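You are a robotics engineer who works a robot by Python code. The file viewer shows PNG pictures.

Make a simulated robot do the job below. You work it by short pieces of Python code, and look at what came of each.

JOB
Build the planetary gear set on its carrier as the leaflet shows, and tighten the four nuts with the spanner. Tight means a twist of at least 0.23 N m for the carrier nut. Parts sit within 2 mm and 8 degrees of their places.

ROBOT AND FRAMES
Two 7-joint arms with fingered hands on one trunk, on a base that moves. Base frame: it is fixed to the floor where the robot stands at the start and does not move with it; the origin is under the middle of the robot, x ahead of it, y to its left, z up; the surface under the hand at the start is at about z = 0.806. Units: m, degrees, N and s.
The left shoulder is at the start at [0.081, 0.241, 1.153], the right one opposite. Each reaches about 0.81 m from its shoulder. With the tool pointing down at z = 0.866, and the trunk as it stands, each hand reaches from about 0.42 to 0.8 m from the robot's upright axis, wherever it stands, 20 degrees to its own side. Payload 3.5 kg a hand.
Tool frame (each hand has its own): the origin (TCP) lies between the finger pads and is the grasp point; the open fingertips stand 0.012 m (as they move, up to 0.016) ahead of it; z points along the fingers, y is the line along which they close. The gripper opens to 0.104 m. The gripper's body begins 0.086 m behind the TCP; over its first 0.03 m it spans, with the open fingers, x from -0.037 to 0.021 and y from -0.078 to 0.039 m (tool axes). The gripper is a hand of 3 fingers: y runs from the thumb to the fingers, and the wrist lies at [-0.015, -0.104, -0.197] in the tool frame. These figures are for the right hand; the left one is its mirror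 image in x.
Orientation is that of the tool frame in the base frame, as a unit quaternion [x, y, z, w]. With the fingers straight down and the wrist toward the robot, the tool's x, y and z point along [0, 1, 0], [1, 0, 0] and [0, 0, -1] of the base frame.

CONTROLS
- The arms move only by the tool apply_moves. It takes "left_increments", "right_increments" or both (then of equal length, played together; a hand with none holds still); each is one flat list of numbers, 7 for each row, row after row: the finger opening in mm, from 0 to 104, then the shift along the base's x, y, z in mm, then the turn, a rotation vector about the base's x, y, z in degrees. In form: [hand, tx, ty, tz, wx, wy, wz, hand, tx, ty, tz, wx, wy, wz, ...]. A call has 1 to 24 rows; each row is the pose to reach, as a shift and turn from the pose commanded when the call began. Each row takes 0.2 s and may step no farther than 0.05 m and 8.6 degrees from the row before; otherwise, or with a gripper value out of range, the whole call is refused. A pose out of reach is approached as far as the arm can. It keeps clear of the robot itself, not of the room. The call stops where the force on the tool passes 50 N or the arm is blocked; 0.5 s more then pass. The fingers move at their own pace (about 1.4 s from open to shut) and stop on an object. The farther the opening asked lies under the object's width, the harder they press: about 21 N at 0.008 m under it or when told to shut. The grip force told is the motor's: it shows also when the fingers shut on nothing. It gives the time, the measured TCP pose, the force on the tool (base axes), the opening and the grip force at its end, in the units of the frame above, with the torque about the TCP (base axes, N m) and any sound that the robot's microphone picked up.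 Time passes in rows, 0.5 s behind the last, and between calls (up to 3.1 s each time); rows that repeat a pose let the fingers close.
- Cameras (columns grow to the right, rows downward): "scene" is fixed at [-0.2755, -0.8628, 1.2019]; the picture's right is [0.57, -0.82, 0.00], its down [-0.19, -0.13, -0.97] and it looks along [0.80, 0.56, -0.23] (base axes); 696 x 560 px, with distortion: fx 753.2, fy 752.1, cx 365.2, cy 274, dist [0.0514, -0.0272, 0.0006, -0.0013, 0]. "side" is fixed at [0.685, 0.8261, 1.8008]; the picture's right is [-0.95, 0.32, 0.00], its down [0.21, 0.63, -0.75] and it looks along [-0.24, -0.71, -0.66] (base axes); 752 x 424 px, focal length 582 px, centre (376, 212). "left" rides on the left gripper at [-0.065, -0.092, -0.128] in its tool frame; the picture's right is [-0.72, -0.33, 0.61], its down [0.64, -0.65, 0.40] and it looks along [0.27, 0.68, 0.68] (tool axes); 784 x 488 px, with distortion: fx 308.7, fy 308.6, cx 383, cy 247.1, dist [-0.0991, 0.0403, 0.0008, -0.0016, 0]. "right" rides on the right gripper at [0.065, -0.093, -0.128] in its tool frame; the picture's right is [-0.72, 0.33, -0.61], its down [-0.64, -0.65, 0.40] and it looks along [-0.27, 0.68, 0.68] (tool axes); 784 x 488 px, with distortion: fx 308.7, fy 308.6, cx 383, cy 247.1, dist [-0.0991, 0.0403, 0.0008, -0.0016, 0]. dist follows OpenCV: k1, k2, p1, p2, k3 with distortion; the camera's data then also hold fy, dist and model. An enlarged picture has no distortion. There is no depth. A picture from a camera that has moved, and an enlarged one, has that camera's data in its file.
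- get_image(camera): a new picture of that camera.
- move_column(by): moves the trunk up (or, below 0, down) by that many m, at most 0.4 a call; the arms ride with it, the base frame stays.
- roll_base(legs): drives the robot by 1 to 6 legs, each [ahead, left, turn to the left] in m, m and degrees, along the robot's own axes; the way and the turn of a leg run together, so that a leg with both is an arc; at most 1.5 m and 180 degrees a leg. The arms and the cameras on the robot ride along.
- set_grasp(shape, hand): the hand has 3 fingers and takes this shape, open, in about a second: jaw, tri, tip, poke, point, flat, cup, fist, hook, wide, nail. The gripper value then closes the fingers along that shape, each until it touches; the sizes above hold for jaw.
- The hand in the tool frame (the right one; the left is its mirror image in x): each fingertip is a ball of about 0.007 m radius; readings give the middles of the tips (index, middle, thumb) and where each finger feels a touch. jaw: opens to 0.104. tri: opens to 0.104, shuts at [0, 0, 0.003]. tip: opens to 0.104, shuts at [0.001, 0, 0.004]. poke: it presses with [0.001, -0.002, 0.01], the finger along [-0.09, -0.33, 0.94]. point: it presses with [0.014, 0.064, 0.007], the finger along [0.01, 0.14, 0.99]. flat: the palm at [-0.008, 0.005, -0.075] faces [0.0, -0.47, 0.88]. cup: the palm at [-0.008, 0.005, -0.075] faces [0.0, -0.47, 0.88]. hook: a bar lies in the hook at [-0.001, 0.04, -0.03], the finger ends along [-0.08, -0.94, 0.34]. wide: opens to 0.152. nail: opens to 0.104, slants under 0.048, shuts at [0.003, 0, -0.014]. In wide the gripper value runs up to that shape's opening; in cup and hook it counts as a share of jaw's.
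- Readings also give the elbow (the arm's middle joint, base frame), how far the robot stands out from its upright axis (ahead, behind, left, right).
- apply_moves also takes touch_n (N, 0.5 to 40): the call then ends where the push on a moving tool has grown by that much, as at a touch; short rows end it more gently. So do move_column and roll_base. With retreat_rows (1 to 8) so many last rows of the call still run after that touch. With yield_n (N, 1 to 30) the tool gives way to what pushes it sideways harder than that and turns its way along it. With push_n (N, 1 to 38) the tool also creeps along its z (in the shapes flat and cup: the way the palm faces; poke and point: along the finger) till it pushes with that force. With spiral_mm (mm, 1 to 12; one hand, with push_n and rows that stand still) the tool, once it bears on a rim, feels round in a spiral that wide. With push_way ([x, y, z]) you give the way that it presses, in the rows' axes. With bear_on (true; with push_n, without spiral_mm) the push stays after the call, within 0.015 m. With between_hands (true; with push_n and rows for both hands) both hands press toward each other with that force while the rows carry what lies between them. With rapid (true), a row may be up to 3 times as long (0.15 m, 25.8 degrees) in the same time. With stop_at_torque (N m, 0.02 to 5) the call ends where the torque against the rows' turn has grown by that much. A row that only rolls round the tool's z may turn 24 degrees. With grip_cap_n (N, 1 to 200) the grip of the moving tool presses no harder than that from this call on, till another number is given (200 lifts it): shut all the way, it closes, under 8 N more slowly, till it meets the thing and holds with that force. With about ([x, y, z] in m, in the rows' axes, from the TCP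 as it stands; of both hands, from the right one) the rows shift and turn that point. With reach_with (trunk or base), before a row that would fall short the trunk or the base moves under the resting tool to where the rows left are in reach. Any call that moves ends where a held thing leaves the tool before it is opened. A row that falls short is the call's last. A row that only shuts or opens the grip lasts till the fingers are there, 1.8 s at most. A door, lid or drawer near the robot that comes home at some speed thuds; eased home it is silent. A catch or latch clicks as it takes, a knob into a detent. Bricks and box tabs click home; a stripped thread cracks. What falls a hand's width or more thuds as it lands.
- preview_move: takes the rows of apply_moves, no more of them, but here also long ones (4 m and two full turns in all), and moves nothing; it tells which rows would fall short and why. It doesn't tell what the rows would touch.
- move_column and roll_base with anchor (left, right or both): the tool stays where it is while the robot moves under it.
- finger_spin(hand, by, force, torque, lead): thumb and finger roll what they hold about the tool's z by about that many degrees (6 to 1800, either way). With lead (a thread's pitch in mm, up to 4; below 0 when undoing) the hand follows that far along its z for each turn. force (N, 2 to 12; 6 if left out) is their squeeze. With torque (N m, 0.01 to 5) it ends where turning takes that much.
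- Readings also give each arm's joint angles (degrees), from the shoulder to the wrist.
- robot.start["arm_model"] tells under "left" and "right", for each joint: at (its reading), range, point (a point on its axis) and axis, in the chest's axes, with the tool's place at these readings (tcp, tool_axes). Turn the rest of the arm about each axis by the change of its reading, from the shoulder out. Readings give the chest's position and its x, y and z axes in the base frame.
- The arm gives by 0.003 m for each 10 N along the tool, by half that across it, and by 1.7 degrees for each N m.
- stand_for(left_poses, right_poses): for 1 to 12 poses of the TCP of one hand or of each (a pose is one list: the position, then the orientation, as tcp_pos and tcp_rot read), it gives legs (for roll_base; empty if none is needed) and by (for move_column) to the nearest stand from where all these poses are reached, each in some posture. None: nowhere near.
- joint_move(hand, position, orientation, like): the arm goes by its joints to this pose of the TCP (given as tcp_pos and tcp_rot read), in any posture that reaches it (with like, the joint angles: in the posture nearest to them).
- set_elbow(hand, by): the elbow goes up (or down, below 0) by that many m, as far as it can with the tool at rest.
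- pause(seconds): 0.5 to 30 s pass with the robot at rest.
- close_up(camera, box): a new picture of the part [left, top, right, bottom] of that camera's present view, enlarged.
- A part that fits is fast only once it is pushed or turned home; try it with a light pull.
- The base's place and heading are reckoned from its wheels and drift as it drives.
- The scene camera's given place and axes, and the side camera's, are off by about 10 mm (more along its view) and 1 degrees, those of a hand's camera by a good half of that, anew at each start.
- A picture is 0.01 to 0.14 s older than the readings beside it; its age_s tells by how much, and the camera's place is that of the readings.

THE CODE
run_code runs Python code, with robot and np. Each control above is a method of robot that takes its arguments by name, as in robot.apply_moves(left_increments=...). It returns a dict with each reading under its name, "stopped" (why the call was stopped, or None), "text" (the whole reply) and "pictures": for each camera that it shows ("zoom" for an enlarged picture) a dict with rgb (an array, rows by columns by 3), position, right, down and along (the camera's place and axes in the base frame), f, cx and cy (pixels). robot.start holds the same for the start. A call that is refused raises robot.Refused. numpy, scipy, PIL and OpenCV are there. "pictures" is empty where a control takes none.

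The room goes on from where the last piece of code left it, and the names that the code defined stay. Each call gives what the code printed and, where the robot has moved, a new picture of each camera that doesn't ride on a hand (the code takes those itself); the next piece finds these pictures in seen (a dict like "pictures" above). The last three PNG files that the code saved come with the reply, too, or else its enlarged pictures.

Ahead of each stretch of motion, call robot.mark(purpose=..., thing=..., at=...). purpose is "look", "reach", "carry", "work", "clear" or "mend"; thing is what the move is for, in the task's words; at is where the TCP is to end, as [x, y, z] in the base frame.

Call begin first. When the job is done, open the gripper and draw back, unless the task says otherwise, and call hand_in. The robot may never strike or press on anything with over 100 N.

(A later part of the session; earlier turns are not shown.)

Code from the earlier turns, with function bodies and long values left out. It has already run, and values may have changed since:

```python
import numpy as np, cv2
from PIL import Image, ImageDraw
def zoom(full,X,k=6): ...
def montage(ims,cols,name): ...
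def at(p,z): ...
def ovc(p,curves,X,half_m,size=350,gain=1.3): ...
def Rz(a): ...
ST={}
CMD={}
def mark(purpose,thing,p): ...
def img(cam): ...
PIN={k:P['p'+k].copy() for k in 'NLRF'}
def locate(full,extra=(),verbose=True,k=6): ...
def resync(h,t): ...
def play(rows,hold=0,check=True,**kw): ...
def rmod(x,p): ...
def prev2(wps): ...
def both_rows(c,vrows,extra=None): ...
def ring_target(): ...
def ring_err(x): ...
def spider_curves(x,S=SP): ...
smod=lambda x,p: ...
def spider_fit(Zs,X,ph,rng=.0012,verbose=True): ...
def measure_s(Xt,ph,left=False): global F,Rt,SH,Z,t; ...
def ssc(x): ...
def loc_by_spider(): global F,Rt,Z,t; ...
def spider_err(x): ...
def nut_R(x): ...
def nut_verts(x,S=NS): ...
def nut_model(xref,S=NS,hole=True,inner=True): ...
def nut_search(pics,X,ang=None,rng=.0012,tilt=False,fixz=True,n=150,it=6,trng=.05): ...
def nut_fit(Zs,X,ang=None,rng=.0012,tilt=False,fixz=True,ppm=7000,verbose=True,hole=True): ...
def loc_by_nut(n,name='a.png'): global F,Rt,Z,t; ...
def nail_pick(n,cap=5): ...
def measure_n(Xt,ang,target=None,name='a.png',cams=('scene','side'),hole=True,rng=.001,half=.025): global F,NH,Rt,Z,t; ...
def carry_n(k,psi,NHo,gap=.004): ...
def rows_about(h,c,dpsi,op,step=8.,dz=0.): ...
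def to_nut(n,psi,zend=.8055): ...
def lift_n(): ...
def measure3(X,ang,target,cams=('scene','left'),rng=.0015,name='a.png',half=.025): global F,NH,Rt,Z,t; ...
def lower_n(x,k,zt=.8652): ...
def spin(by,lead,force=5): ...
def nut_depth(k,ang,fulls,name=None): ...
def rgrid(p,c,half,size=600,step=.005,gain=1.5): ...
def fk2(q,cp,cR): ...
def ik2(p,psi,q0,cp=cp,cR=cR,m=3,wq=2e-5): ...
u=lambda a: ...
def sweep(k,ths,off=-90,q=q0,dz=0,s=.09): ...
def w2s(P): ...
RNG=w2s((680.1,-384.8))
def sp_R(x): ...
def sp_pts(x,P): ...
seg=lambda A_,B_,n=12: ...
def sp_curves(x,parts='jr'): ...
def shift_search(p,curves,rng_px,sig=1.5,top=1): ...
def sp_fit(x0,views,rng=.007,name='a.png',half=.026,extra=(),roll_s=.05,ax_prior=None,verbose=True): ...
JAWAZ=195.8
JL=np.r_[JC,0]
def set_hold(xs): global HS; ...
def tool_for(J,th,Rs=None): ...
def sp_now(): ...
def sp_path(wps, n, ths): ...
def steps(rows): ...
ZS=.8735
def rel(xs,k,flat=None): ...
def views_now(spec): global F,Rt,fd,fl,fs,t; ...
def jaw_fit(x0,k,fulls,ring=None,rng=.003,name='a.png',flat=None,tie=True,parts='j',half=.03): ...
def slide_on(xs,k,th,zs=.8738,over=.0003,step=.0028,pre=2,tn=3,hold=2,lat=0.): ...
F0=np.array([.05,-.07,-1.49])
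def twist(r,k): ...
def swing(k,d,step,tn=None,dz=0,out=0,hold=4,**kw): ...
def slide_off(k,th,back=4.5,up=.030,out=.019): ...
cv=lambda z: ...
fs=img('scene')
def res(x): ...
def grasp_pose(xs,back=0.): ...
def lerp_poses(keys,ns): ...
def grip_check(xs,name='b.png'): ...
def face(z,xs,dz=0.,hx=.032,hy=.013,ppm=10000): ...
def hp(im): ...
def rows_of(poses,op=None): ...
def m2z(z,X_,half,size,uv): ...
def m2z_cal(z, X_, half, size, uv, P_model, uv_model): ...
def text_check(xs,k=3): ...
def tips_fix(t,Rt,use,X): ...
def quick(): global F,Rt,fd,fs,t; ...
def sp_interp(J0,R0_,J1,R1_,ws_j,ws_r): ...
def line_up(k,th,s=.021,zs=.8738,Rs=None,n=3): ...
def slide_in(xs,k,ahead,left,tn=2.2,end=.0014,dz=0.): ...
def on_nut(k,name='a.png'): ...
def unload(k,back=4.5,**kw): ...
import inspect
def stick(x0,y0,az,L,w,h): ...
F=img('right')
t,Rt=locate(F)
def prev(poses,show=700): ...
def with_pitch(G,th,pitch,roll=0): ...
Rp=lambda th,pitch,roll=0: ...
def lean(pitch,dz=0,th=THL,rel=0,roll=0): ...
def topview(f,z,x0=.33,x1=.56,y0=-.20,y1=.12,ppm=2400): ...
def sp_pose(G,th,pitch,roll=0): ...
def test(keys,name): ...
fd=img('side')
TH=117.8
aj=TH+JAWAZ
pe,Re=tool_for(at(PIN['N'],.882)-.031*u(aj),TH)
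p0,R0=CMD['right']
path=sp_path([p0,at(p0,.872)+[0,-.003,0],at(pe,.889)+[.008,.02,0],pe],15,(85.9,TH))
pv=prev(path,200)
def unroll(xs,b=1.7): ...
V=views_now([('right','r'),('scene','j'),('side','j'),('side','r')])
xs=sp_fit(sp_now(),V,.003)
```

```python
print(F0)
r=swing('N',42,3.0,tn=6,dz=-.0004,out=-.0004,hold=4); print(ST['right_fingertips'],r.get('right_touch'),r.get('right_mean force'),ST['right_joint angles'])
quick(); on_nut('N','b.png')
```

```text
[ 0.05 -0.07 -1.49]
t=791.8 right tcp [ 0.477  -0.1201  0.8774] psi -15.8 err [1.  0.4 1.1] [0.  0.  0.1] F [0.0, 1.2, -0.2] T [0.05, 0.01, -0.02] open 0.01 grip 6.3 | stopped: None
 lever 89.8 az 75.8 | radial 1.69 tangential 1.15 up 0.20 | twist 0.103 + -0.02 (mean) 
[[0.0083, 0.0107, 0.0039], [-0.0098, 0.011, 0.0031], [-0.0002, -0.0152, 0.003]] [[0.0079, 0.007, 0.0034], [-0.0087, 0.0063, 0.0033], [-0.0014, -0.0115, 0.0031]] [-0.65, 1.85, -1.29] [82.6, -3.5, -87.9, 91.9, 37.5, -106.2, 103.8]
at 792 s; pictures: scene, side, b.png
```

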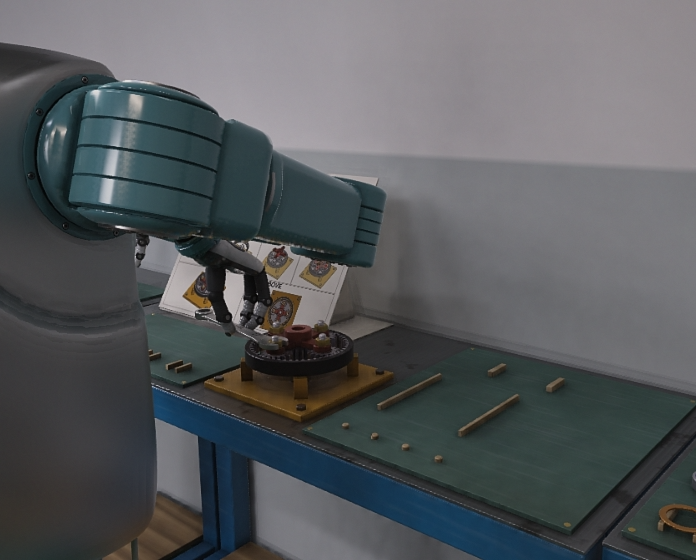

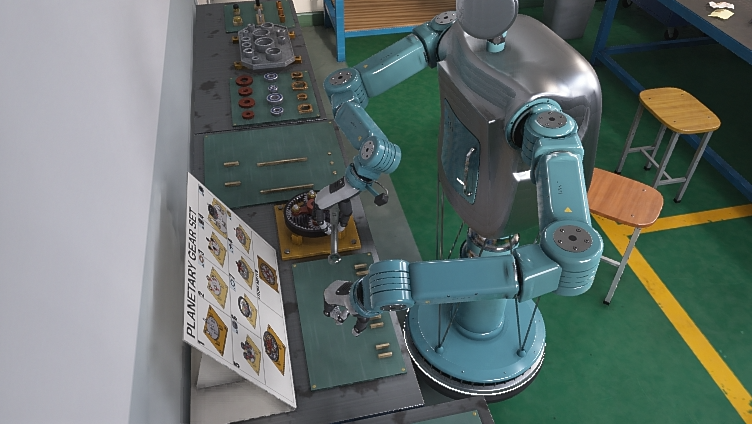

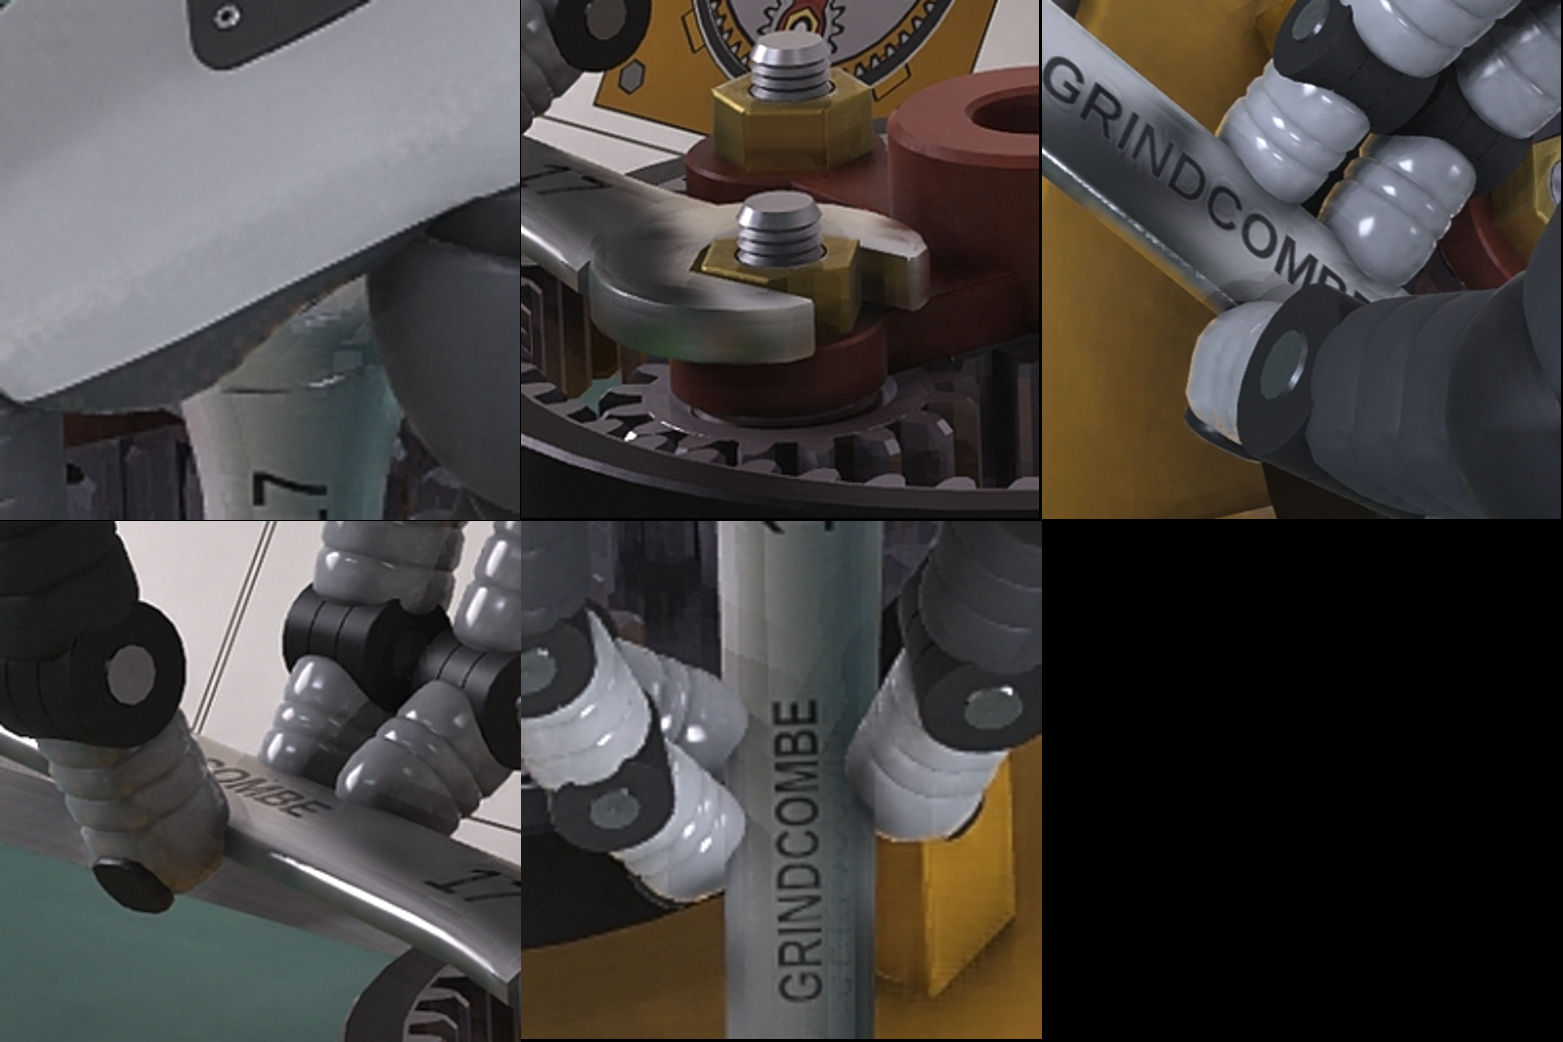

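```python
r=swing('N',16,2.7,tn=6,dz=-.0003,out=.0004,hold=4); print(ST['right_fingertips'],r.get('right_touch'),r.get('right_mean force'),ST['right_joint angles'])
V=views_now([('right','r'),('scene','j'),('side','r')]); resync('right',t)
xs=sp_fit(sp_now(),V,.005); xs[3]%=.360; rel(xs,'N'); on_nut('N','b.png')
```

```text
t=794.0 right tcp [ 0.499  -0.1294  0.8756] psi -31.8 err [-0.4  0.2 -0.4] [0.1 0.1 0.1] F [-2.4, 2.3, -1.2] T [-0.01, -0.01, -0.03] open 0.01 grip 6.9 | stopped: None
 lever 90.2 az 59.8 | radial 1.41 tangential 3.05 up 0.10 | twist 0.275 + -0.03 (mean) 
[[0.0092, 0.0117, 0.0036], [-0.0093, 0.0108, 0.0039], [-0.0002, -0.0152, 0.003]] [[0.0087, 0.0073, 0.0041], [-0.0093, 0.0066, 0.0039], [-0.0011, -0.011, 0.0032]] [-1.88, 2.68, -1.39] [86.3, -7.5, -90.3, 80.4, 44.3, -107.9, 114.6]
loc ['dR_nl', 'N'] maxres 0.4 stn [-1.7 -0.2 -0.3] [-0.12  0.06  0.01] tool [ 0.4983 -0.1294  0.8762] minus cmd [-1.   0.1  0.3] [-0.06  0.19  0.18]
   right r [-0.8  1. ] 0.76;   scene j [0.  0.7] 0.48;   side r [0.2 0. ] 0.54;
 spanner G [ 0.4973 -0.1252  0.8727] J [ 0.455  -0.2058  0.872 ] theta 60.29 pitch(ring up) 0.45 roll -0.21 [0.86, 0.67, 0.43]
 nut ahead 1.91 left -0.54 up 1.54 mm; jaw minus nut 2.49 deg
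at 794 s; pictures: scene, side, a.png, b.png
```

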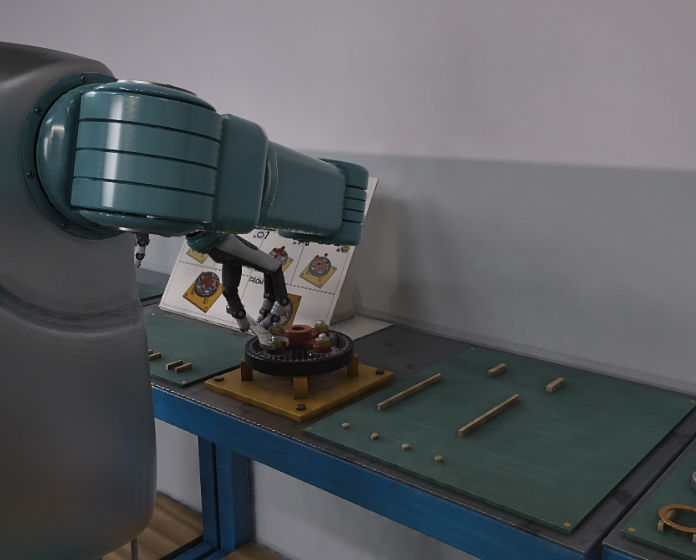

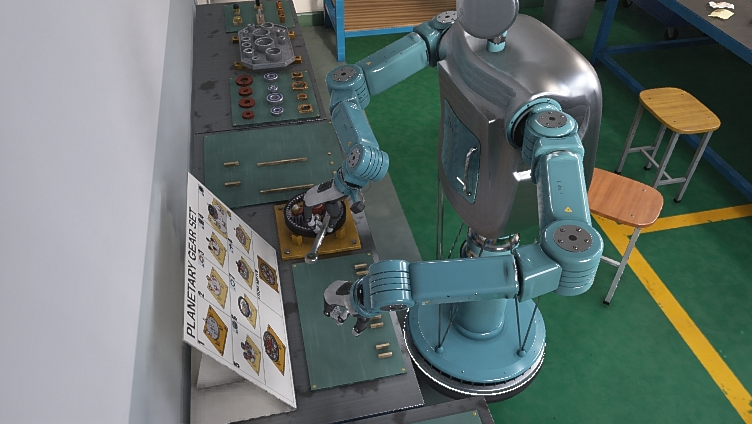

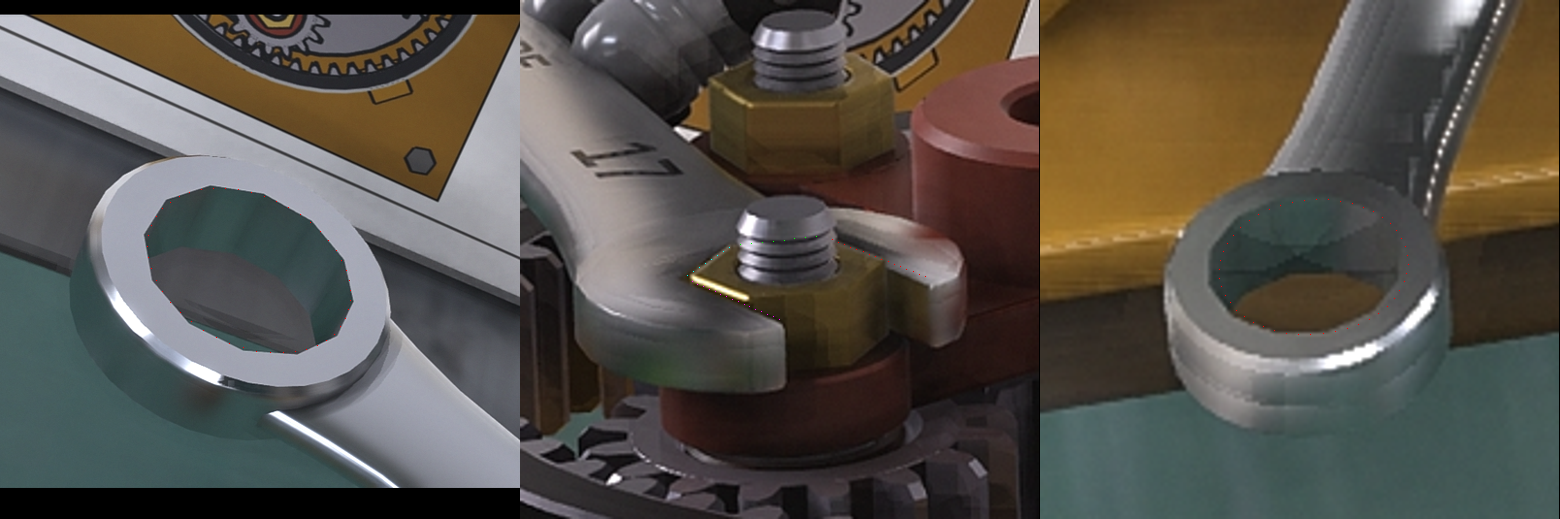

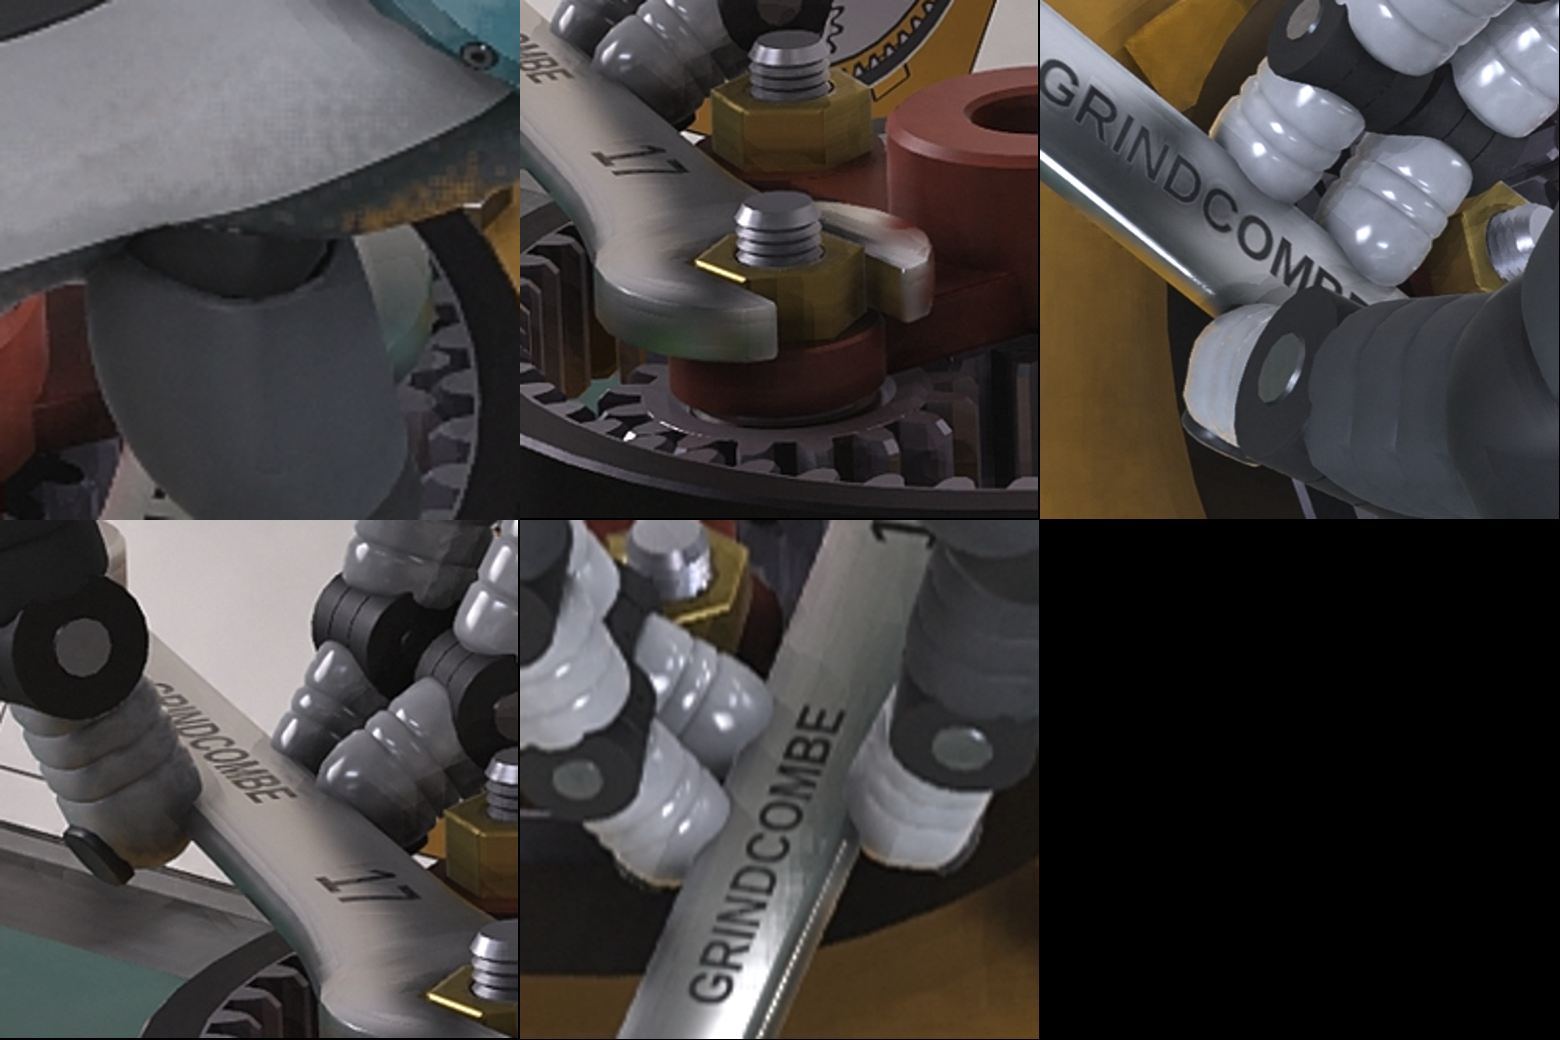

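```python
r=swing('N',3.5,1.2,tn=4,dz=0,out=.0003,hold=5); print(ST['right_fingertips'],r.get('right_touch'),r.get('right_mean force'),ST['right_joint angles'])
V=views_now([('right','r'),('scene','j'),('side','r')]); resync('right',t)
xs=sp_fit(sp_now() if False else with_pitch(t+Rt@[.0033,-.0026,.0034],57,0.4),V,.004); xs[3]%=.360; rel(xs,'N')
XL=at(PIN['L'],.876)+[-.003,.012,0]
montage([ovc(zoom(fd,XL),[],XL,.025,size=600),ovc(zoom(fs,XL),[],XL,.025,size=600),ovc(zoom(F,XL,3),[],XL,.025,size=600)],3,'b.png')
```

```text
t=795.8 right tcp [ 0.5035 -0.1326  0.8772] psi -35.1 err [ 0.3 -0.6  1. ] [0.1 0.2 0.4] F [-1.3, 3.1, -1.0] T [0.01, 0.02, -0.06] open 0.01 grip 6.8 | stopped: None
 lever 90.2 az 56.9 | radial 1.53 tangential 2.26 up 0.21 | twist 0.204 + -0.06 (mean) 
[[0.0092, 0.0117, 0.0036], [-0.0093, 0.0108, 0.0039], [-0.0002, -0.0152, 0.003]] [[0.0095, 0.0074, 0.0039], [-0.0089, 0.0073, 0.0038], [-0.0009, -0.0113, 0.0033]] [-1.01, 2.45, -1.28] [86.0, -8.2, -89.7, 78.0, 44.4, -108.8, 115.9]
loc ['dR_nl', 'N'] maxres 0.4 stn [-2.2  0.6 -1.9] [-0.09  0.07  0.02] tool [ 0.503  -0.1329  0.8756] minus cmd [-0.2 -0.9 -0.6] [0.05 0.34 0.3 ]
   right r [-0.2  0.3] 0.77;   scene j [-1.2 -0.3] 0.41;   side r [-0.2  0. ] 0.61;
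 spanner G [ 0.5021 -0.1284  0.8723] J [ 0.4546 -0.2062  0.8723] theta 56.57 pitch(ring up) 0.06 roll -0.50 [0.8, 0.73, 0.82]
 nut ahead 1.51 left -0.14 up 1.23 mm; jaw minus nut -1.23 deg
at 796 s; pictures: scene, side, a.png, b.png
```

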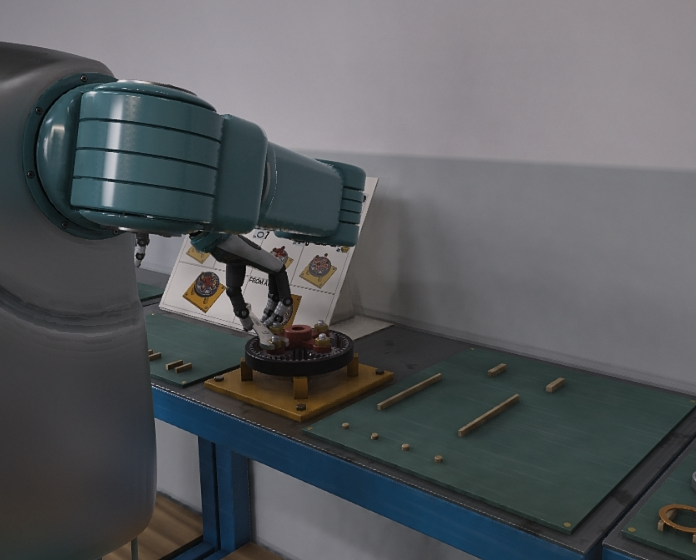

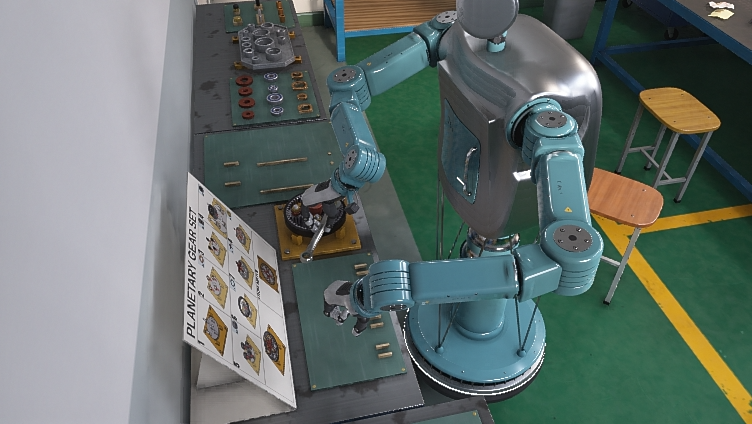

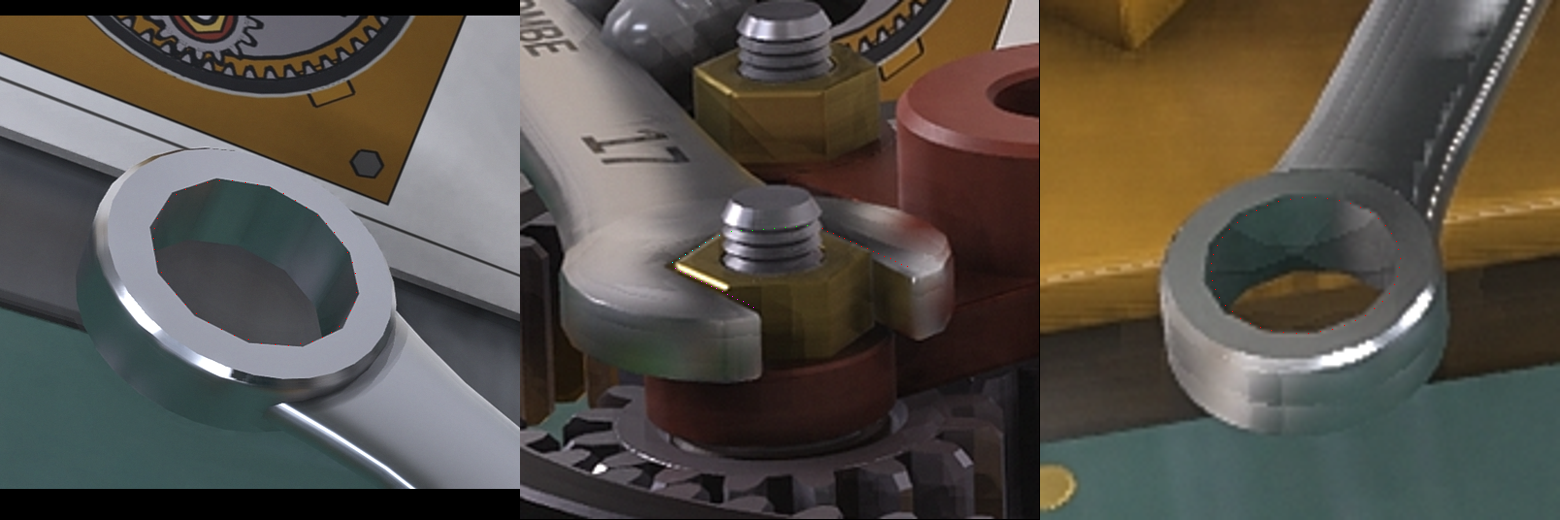

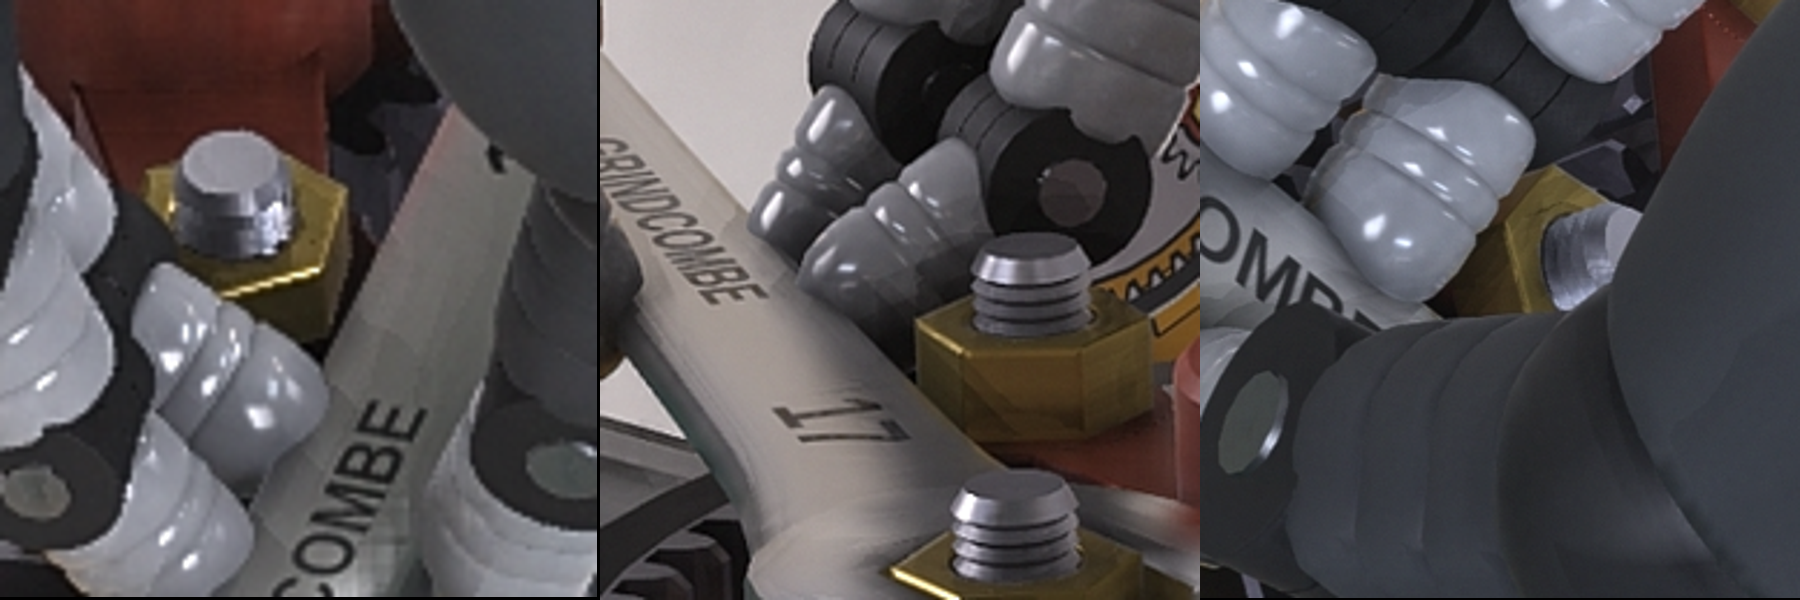

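```python
r=swing('N',.8,.4,dz=0,out=0,hold=6); print(ST['right_fingertips'],r.get('right_touch'),r.get('right_mean force'))
V=views_now([('right','r'),('scene','j'),('side','r')]); resync('right',t)
xs=sp_fit(with_pitch(t+Rt@[.0033,-.0026,.0034],56,0.2),V,.004); xs[3]%=.360; rel(xs,'N')
montage([ovc(zoom(fd,XL),[],XL,.025,size=600),ovc(zoom(fs,XL),[],XL,.025,size=600),ovc(zoom(F,XL,3),[],XL,.025,size=600)],3,'b.png')
```

```text
t=797.5 right tcp [ 0.5042 -0.1333  0.8774] psi -35.7 err [0.2 0.3 1.8] [0.2 0.2 0.5] F [-2.1, 4.1, -1.1] T [0.03, -0.01, -0.03] open 0.0099 grip 6.5 | stopped: None
 lever 89.3 az 55.9 | radial 1.42 tangential 3.19 up 0.66 | twist 0.285 + -0.03 (mean) 
[[0.0094, 0.0101, 0.0048], [-0.0093, 0.0108, 0.0039], [-0.0002, -0.0152, 0.003]] [[0.0087, 0.0058, 0.0036], [-0.0084, 0.0071, 0.0042], [-0.0001, -0.0116, 0.0025]] [-1.8, 2.89, -0.83]
loc ['dR_nl', 'N'] maxres 0.6 stn [-1.9  0.4 -2.1] [-0.13  0.06  0.06] tool [ 0.5036 -0.1322  0.8764] minus cmd [-0.4  1.4  0.8] [0.09 0.33 0.61]
   right r [-0.8  0.5] 0.74;   scene j [0.2 0.5] 0.4;   side r [ 0.2 -0.2] 0.61;
 spanner G [ 0.503  -0.1277  0.8727] J [ 0.4555 -0.2055  0.8718] theta 56.55 pitch(ring up) 0.55 roll -0.34 [0.88, 0.73, 0.39]
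 nut ahead 2.46 left -0.84 up 1.67 mm; jaw minus nut -1.25 deg
at 798 s; pictures: scene, side, a.png, b.png
```

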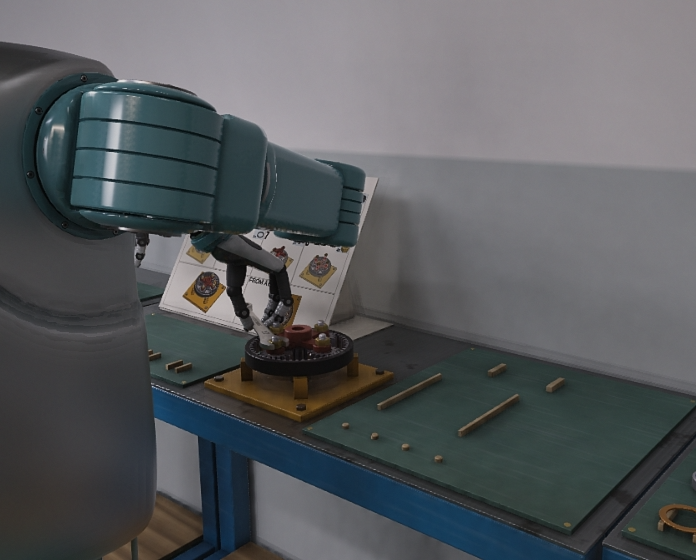

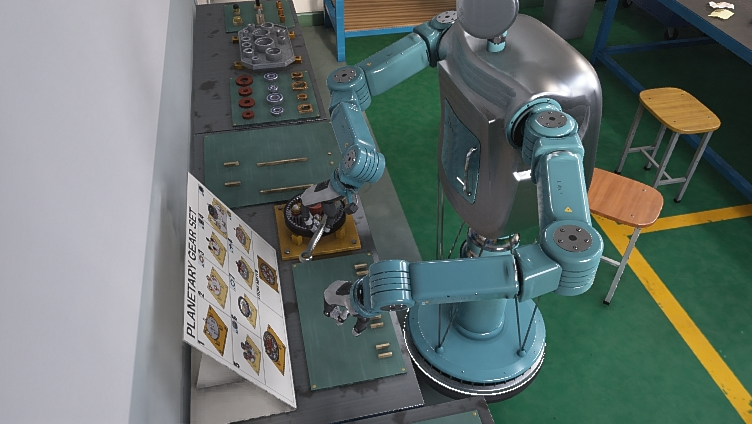

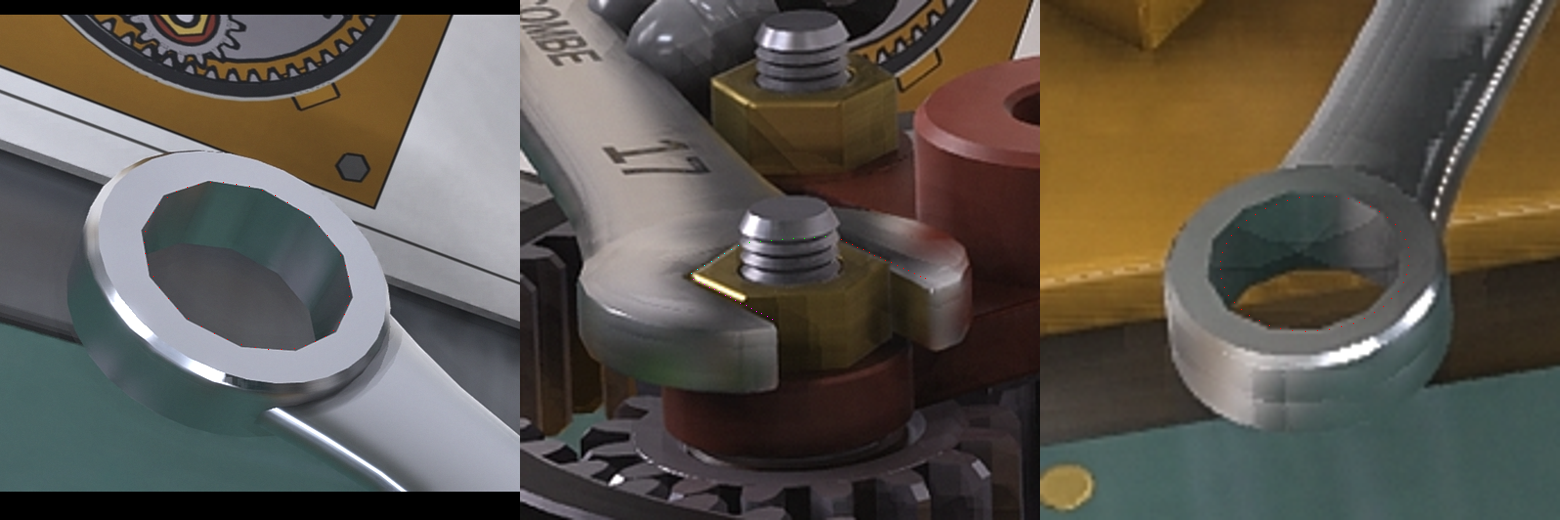

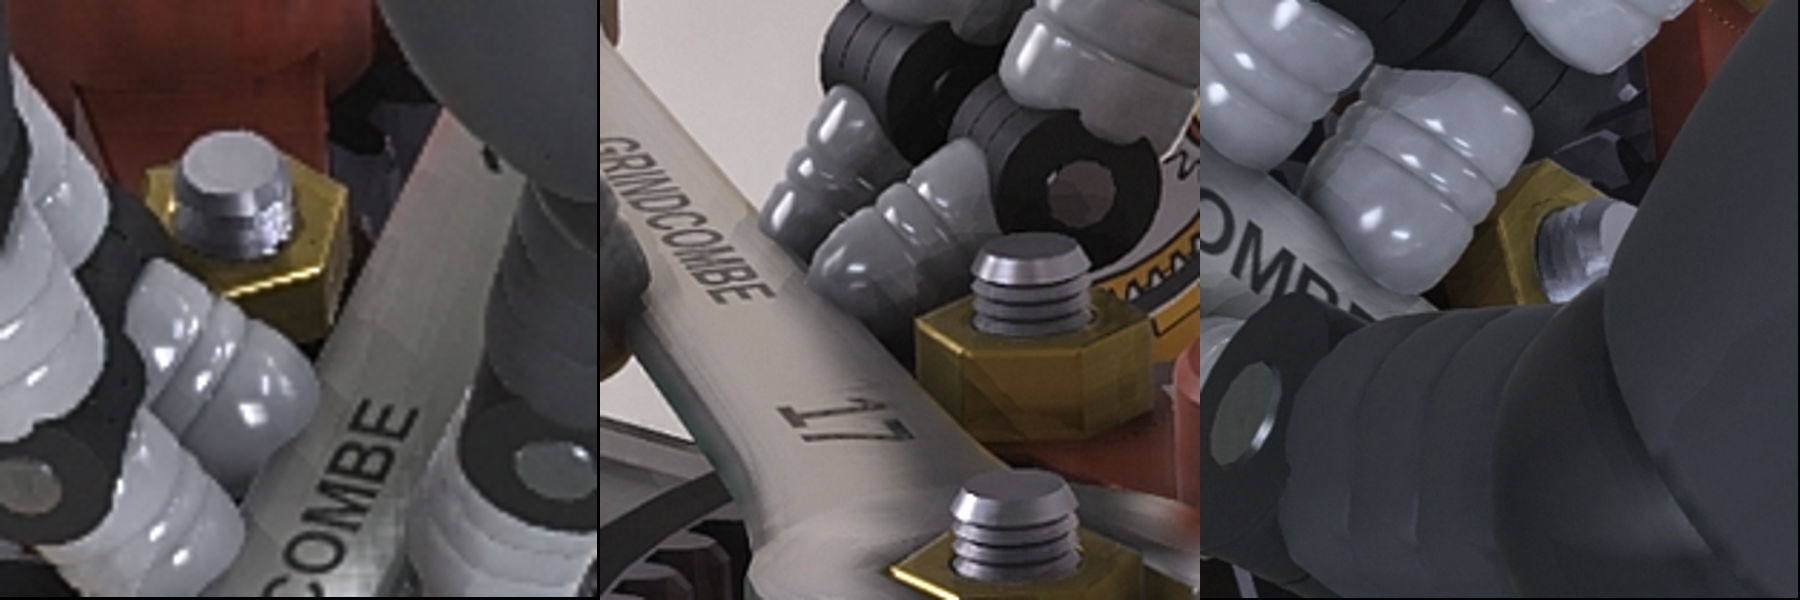

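```python
xs=with_pitch([.5027,-.1282,.8726],56.3,.4); set_hold(xs)
p0,R0=CMD['right']; c=at(PIN['N'],p0[2]); poses=[]; back=3.2
a=(p0-c)/np.linalg.norm(p0-c)
for w in (.5,1): Q=Rz(back*w); poses.append((c+Q@(p0-c+a*.0006*w),Q@R0))
p1,R1=poses[-1]; b=-u(56.3+back-1+JAWAZ)
for s,z in ((.002,.0003),(.005,.0006),(.009,.001),(.014,.0015),(.019,.002),(.022,.003)): poses.append((p1+b*s+[0,0,z],R1))
p2,R2=poses[-1]
for w in (.04,.13,.25,.38,.51,.64,.77,.88,.96,1):
    Q=Rz(59.3*w); poses.append((c+Q@(p2-c+b*.001*min(1,w*5))+[0,0,.001*np.sin(np.pi*w)],Q@R2))
rows=rows_of(poses+[poses[-1]]*3); print(steps(rows))
r=play({'right':rows}); print(ST['right_fingertips'],r.get('right_touch'),r.get('right_mean force'))
V=views_now([('right','r'),('scene','j'),('side','j'),('side','r')]); resync('right',t)
xs=sp_fit(sp_now(),V,.006); xs[3]%=.360; rel(xs,'N'); grip_check(xs)
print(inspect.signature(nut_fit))
```

```text
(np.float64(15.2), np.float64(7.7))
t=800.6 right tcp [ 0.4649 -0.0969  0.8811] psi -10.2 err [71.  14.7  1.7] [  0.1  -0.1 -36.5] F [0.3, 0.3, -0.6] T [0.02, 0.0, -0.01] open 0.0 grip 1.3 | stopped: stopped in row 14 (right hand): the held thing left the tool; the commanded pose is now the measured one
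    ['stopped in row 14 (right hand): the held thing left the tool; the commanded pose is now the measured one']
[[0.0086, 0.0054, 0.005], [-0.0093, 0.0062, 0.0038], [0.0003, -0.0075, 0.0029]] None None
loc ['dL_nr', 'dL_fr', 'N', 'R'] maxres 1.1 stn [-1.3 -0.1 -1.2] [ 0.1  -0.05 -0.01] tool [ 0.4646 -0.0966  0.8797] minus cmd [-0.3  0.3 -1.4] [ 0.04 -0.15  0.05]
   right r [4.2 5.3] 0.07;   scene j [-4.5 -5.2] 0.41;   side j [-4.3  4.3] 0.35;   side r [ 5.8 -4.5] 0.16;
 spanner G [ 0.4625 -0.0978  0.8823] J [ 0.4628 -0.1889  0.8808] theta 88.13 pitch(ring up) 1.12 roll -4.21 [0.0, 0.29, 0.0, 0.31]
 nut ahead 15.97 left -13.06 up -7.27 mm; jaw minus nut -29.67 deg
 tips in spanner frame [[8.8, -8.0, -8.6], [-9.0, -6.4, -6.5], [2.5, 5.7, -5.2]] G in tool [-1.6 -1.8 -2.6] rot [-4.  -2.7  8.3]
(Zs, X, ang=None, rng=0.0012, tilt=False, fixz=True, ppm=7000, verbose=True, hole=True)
at 801 s; pictures: scene, side, a.png, b.png
```

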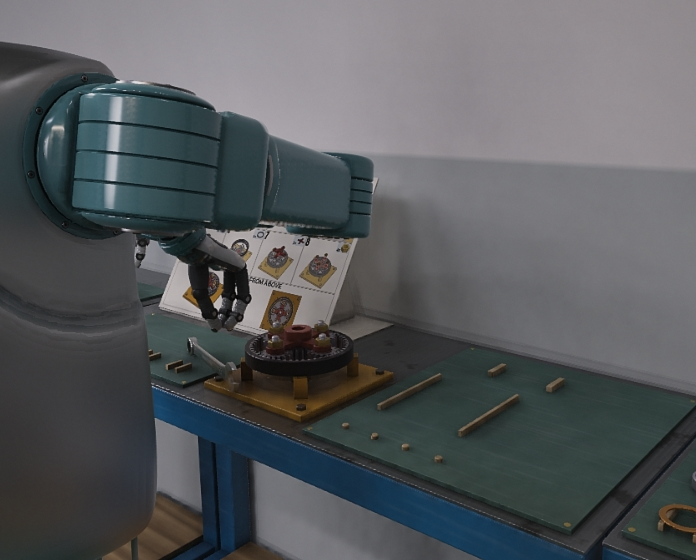

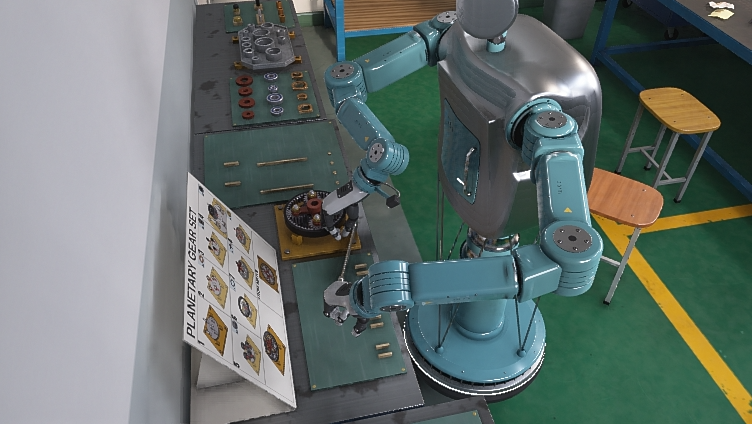

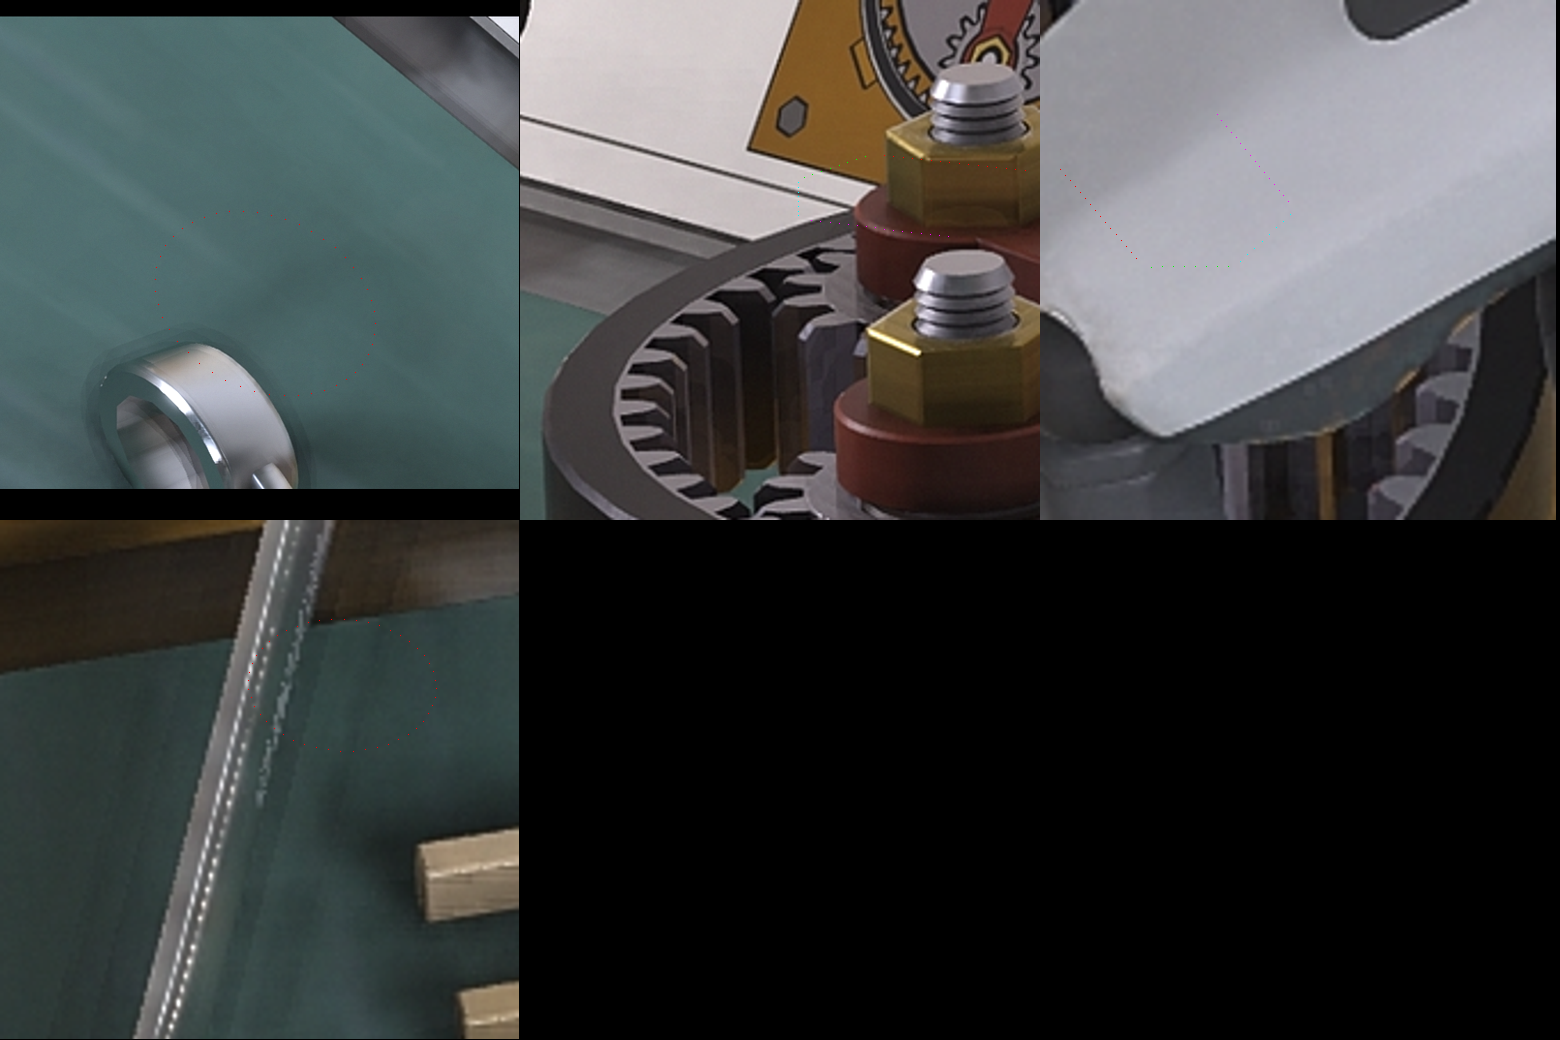

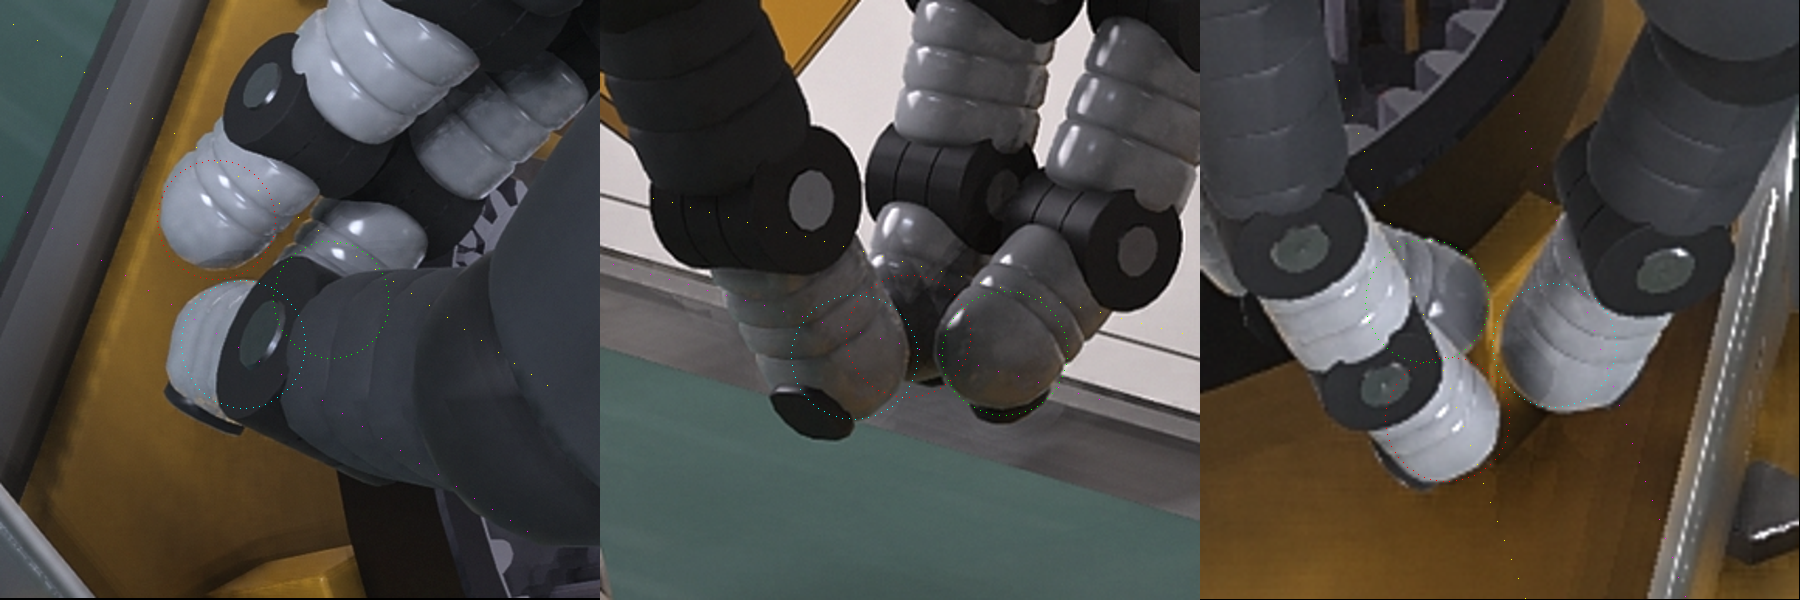

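```python
F=img('right'); t,Rt=locate(F); fs=img('scene'); fd=img('side'); fl=img('left')
X=np.array([.45,-.07,.82])
montage([ovc(zoom(fs,X,3),[],X,.125,size=760),ovc(zoom(fd,X,2.5),[],X,.125,size=760),Image.fromarray(F['rgb']),Image.fromarray(fl['rgb'])],2,'a.png')
print(ST['text'][:1500])
```

```text
loc ['dL_nr', 'dL_fr', 'N', 'R'] maxres 1.2 stn [-1.3 -0.1 -1.2] [ 0.1  -0.05 -0.  ] tool [ 0.4646 -0.0966  0.8797] minus cmd [ 0.  0. -0.] [ 0.04 -0.15  0.06]
clock: 800.6
left_tcp_pos: [0.5291, 0.191, 0.9259]
left_tcp_rot: [0.953, 0.304, -0.001, -0.001]
left_wrist_force: [0.6, 0.4, 0.1]
left_ft_torque: [-0.02, -0.02, -0.03]
left_opening: 0.0239
left_finger_force: 0.0
left_shape: tip
left_fingertips: [[0.0, 0.018, 0.0039], [0.0082, -0.0041, -0.0464], [-0.0008, -0.0202, 0.0025]]
left_joint angles: [94.3, 70.8, -88.7, 85.7, 115.2, -59.1, -48.3]
left_elbow: [0.2047, 0.3293, 1.1418]
right_tcp_pos: [0.4649, -0.0969, 0.8811]
right_tcp_rot: [0.767, 0.641, -0.008, 0.008]
right_wrist_force: [0.3, 0.3, -0.6]
right_ft_torque: [0.02, 0.0, -0.01]
right_opening: 0.0
right_finger_force: 1.3
right_shape: tri
right_fingertips: [[0.0086, 0.0054, 0.005], [-0.0093, 0.0062, 0.0038], [0.0003, -0.0075, 0.0029]]
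right_joint angles: [88.0, -6.1, -93.3, 91.5, 42.9, -100.7, 105.2]
right_elbow: [0.3719, -0.3668, 1.0906]
right joints allow a turn about the tool's z of: [40.0, -160.0]
trunk travel left (down, up): [-0.25, 0.504]
robot x, y, heading: [0.0021, -0.19, 0.2]
stands out: [0.572, 0.24, 0.575, 0.298]
chest position: [0.0628, -0.1881, 1.1568]
chest axes: [[0.9854, 0.0029, -0.17], [-0.003, 1.0, -0.0004], [0.17, 0.0009, 0.9855]]
stopped in row 14 (right hand): the held thing left the tool; the commanded pose is now the measured one
at 801 s; pictures: a.png
```

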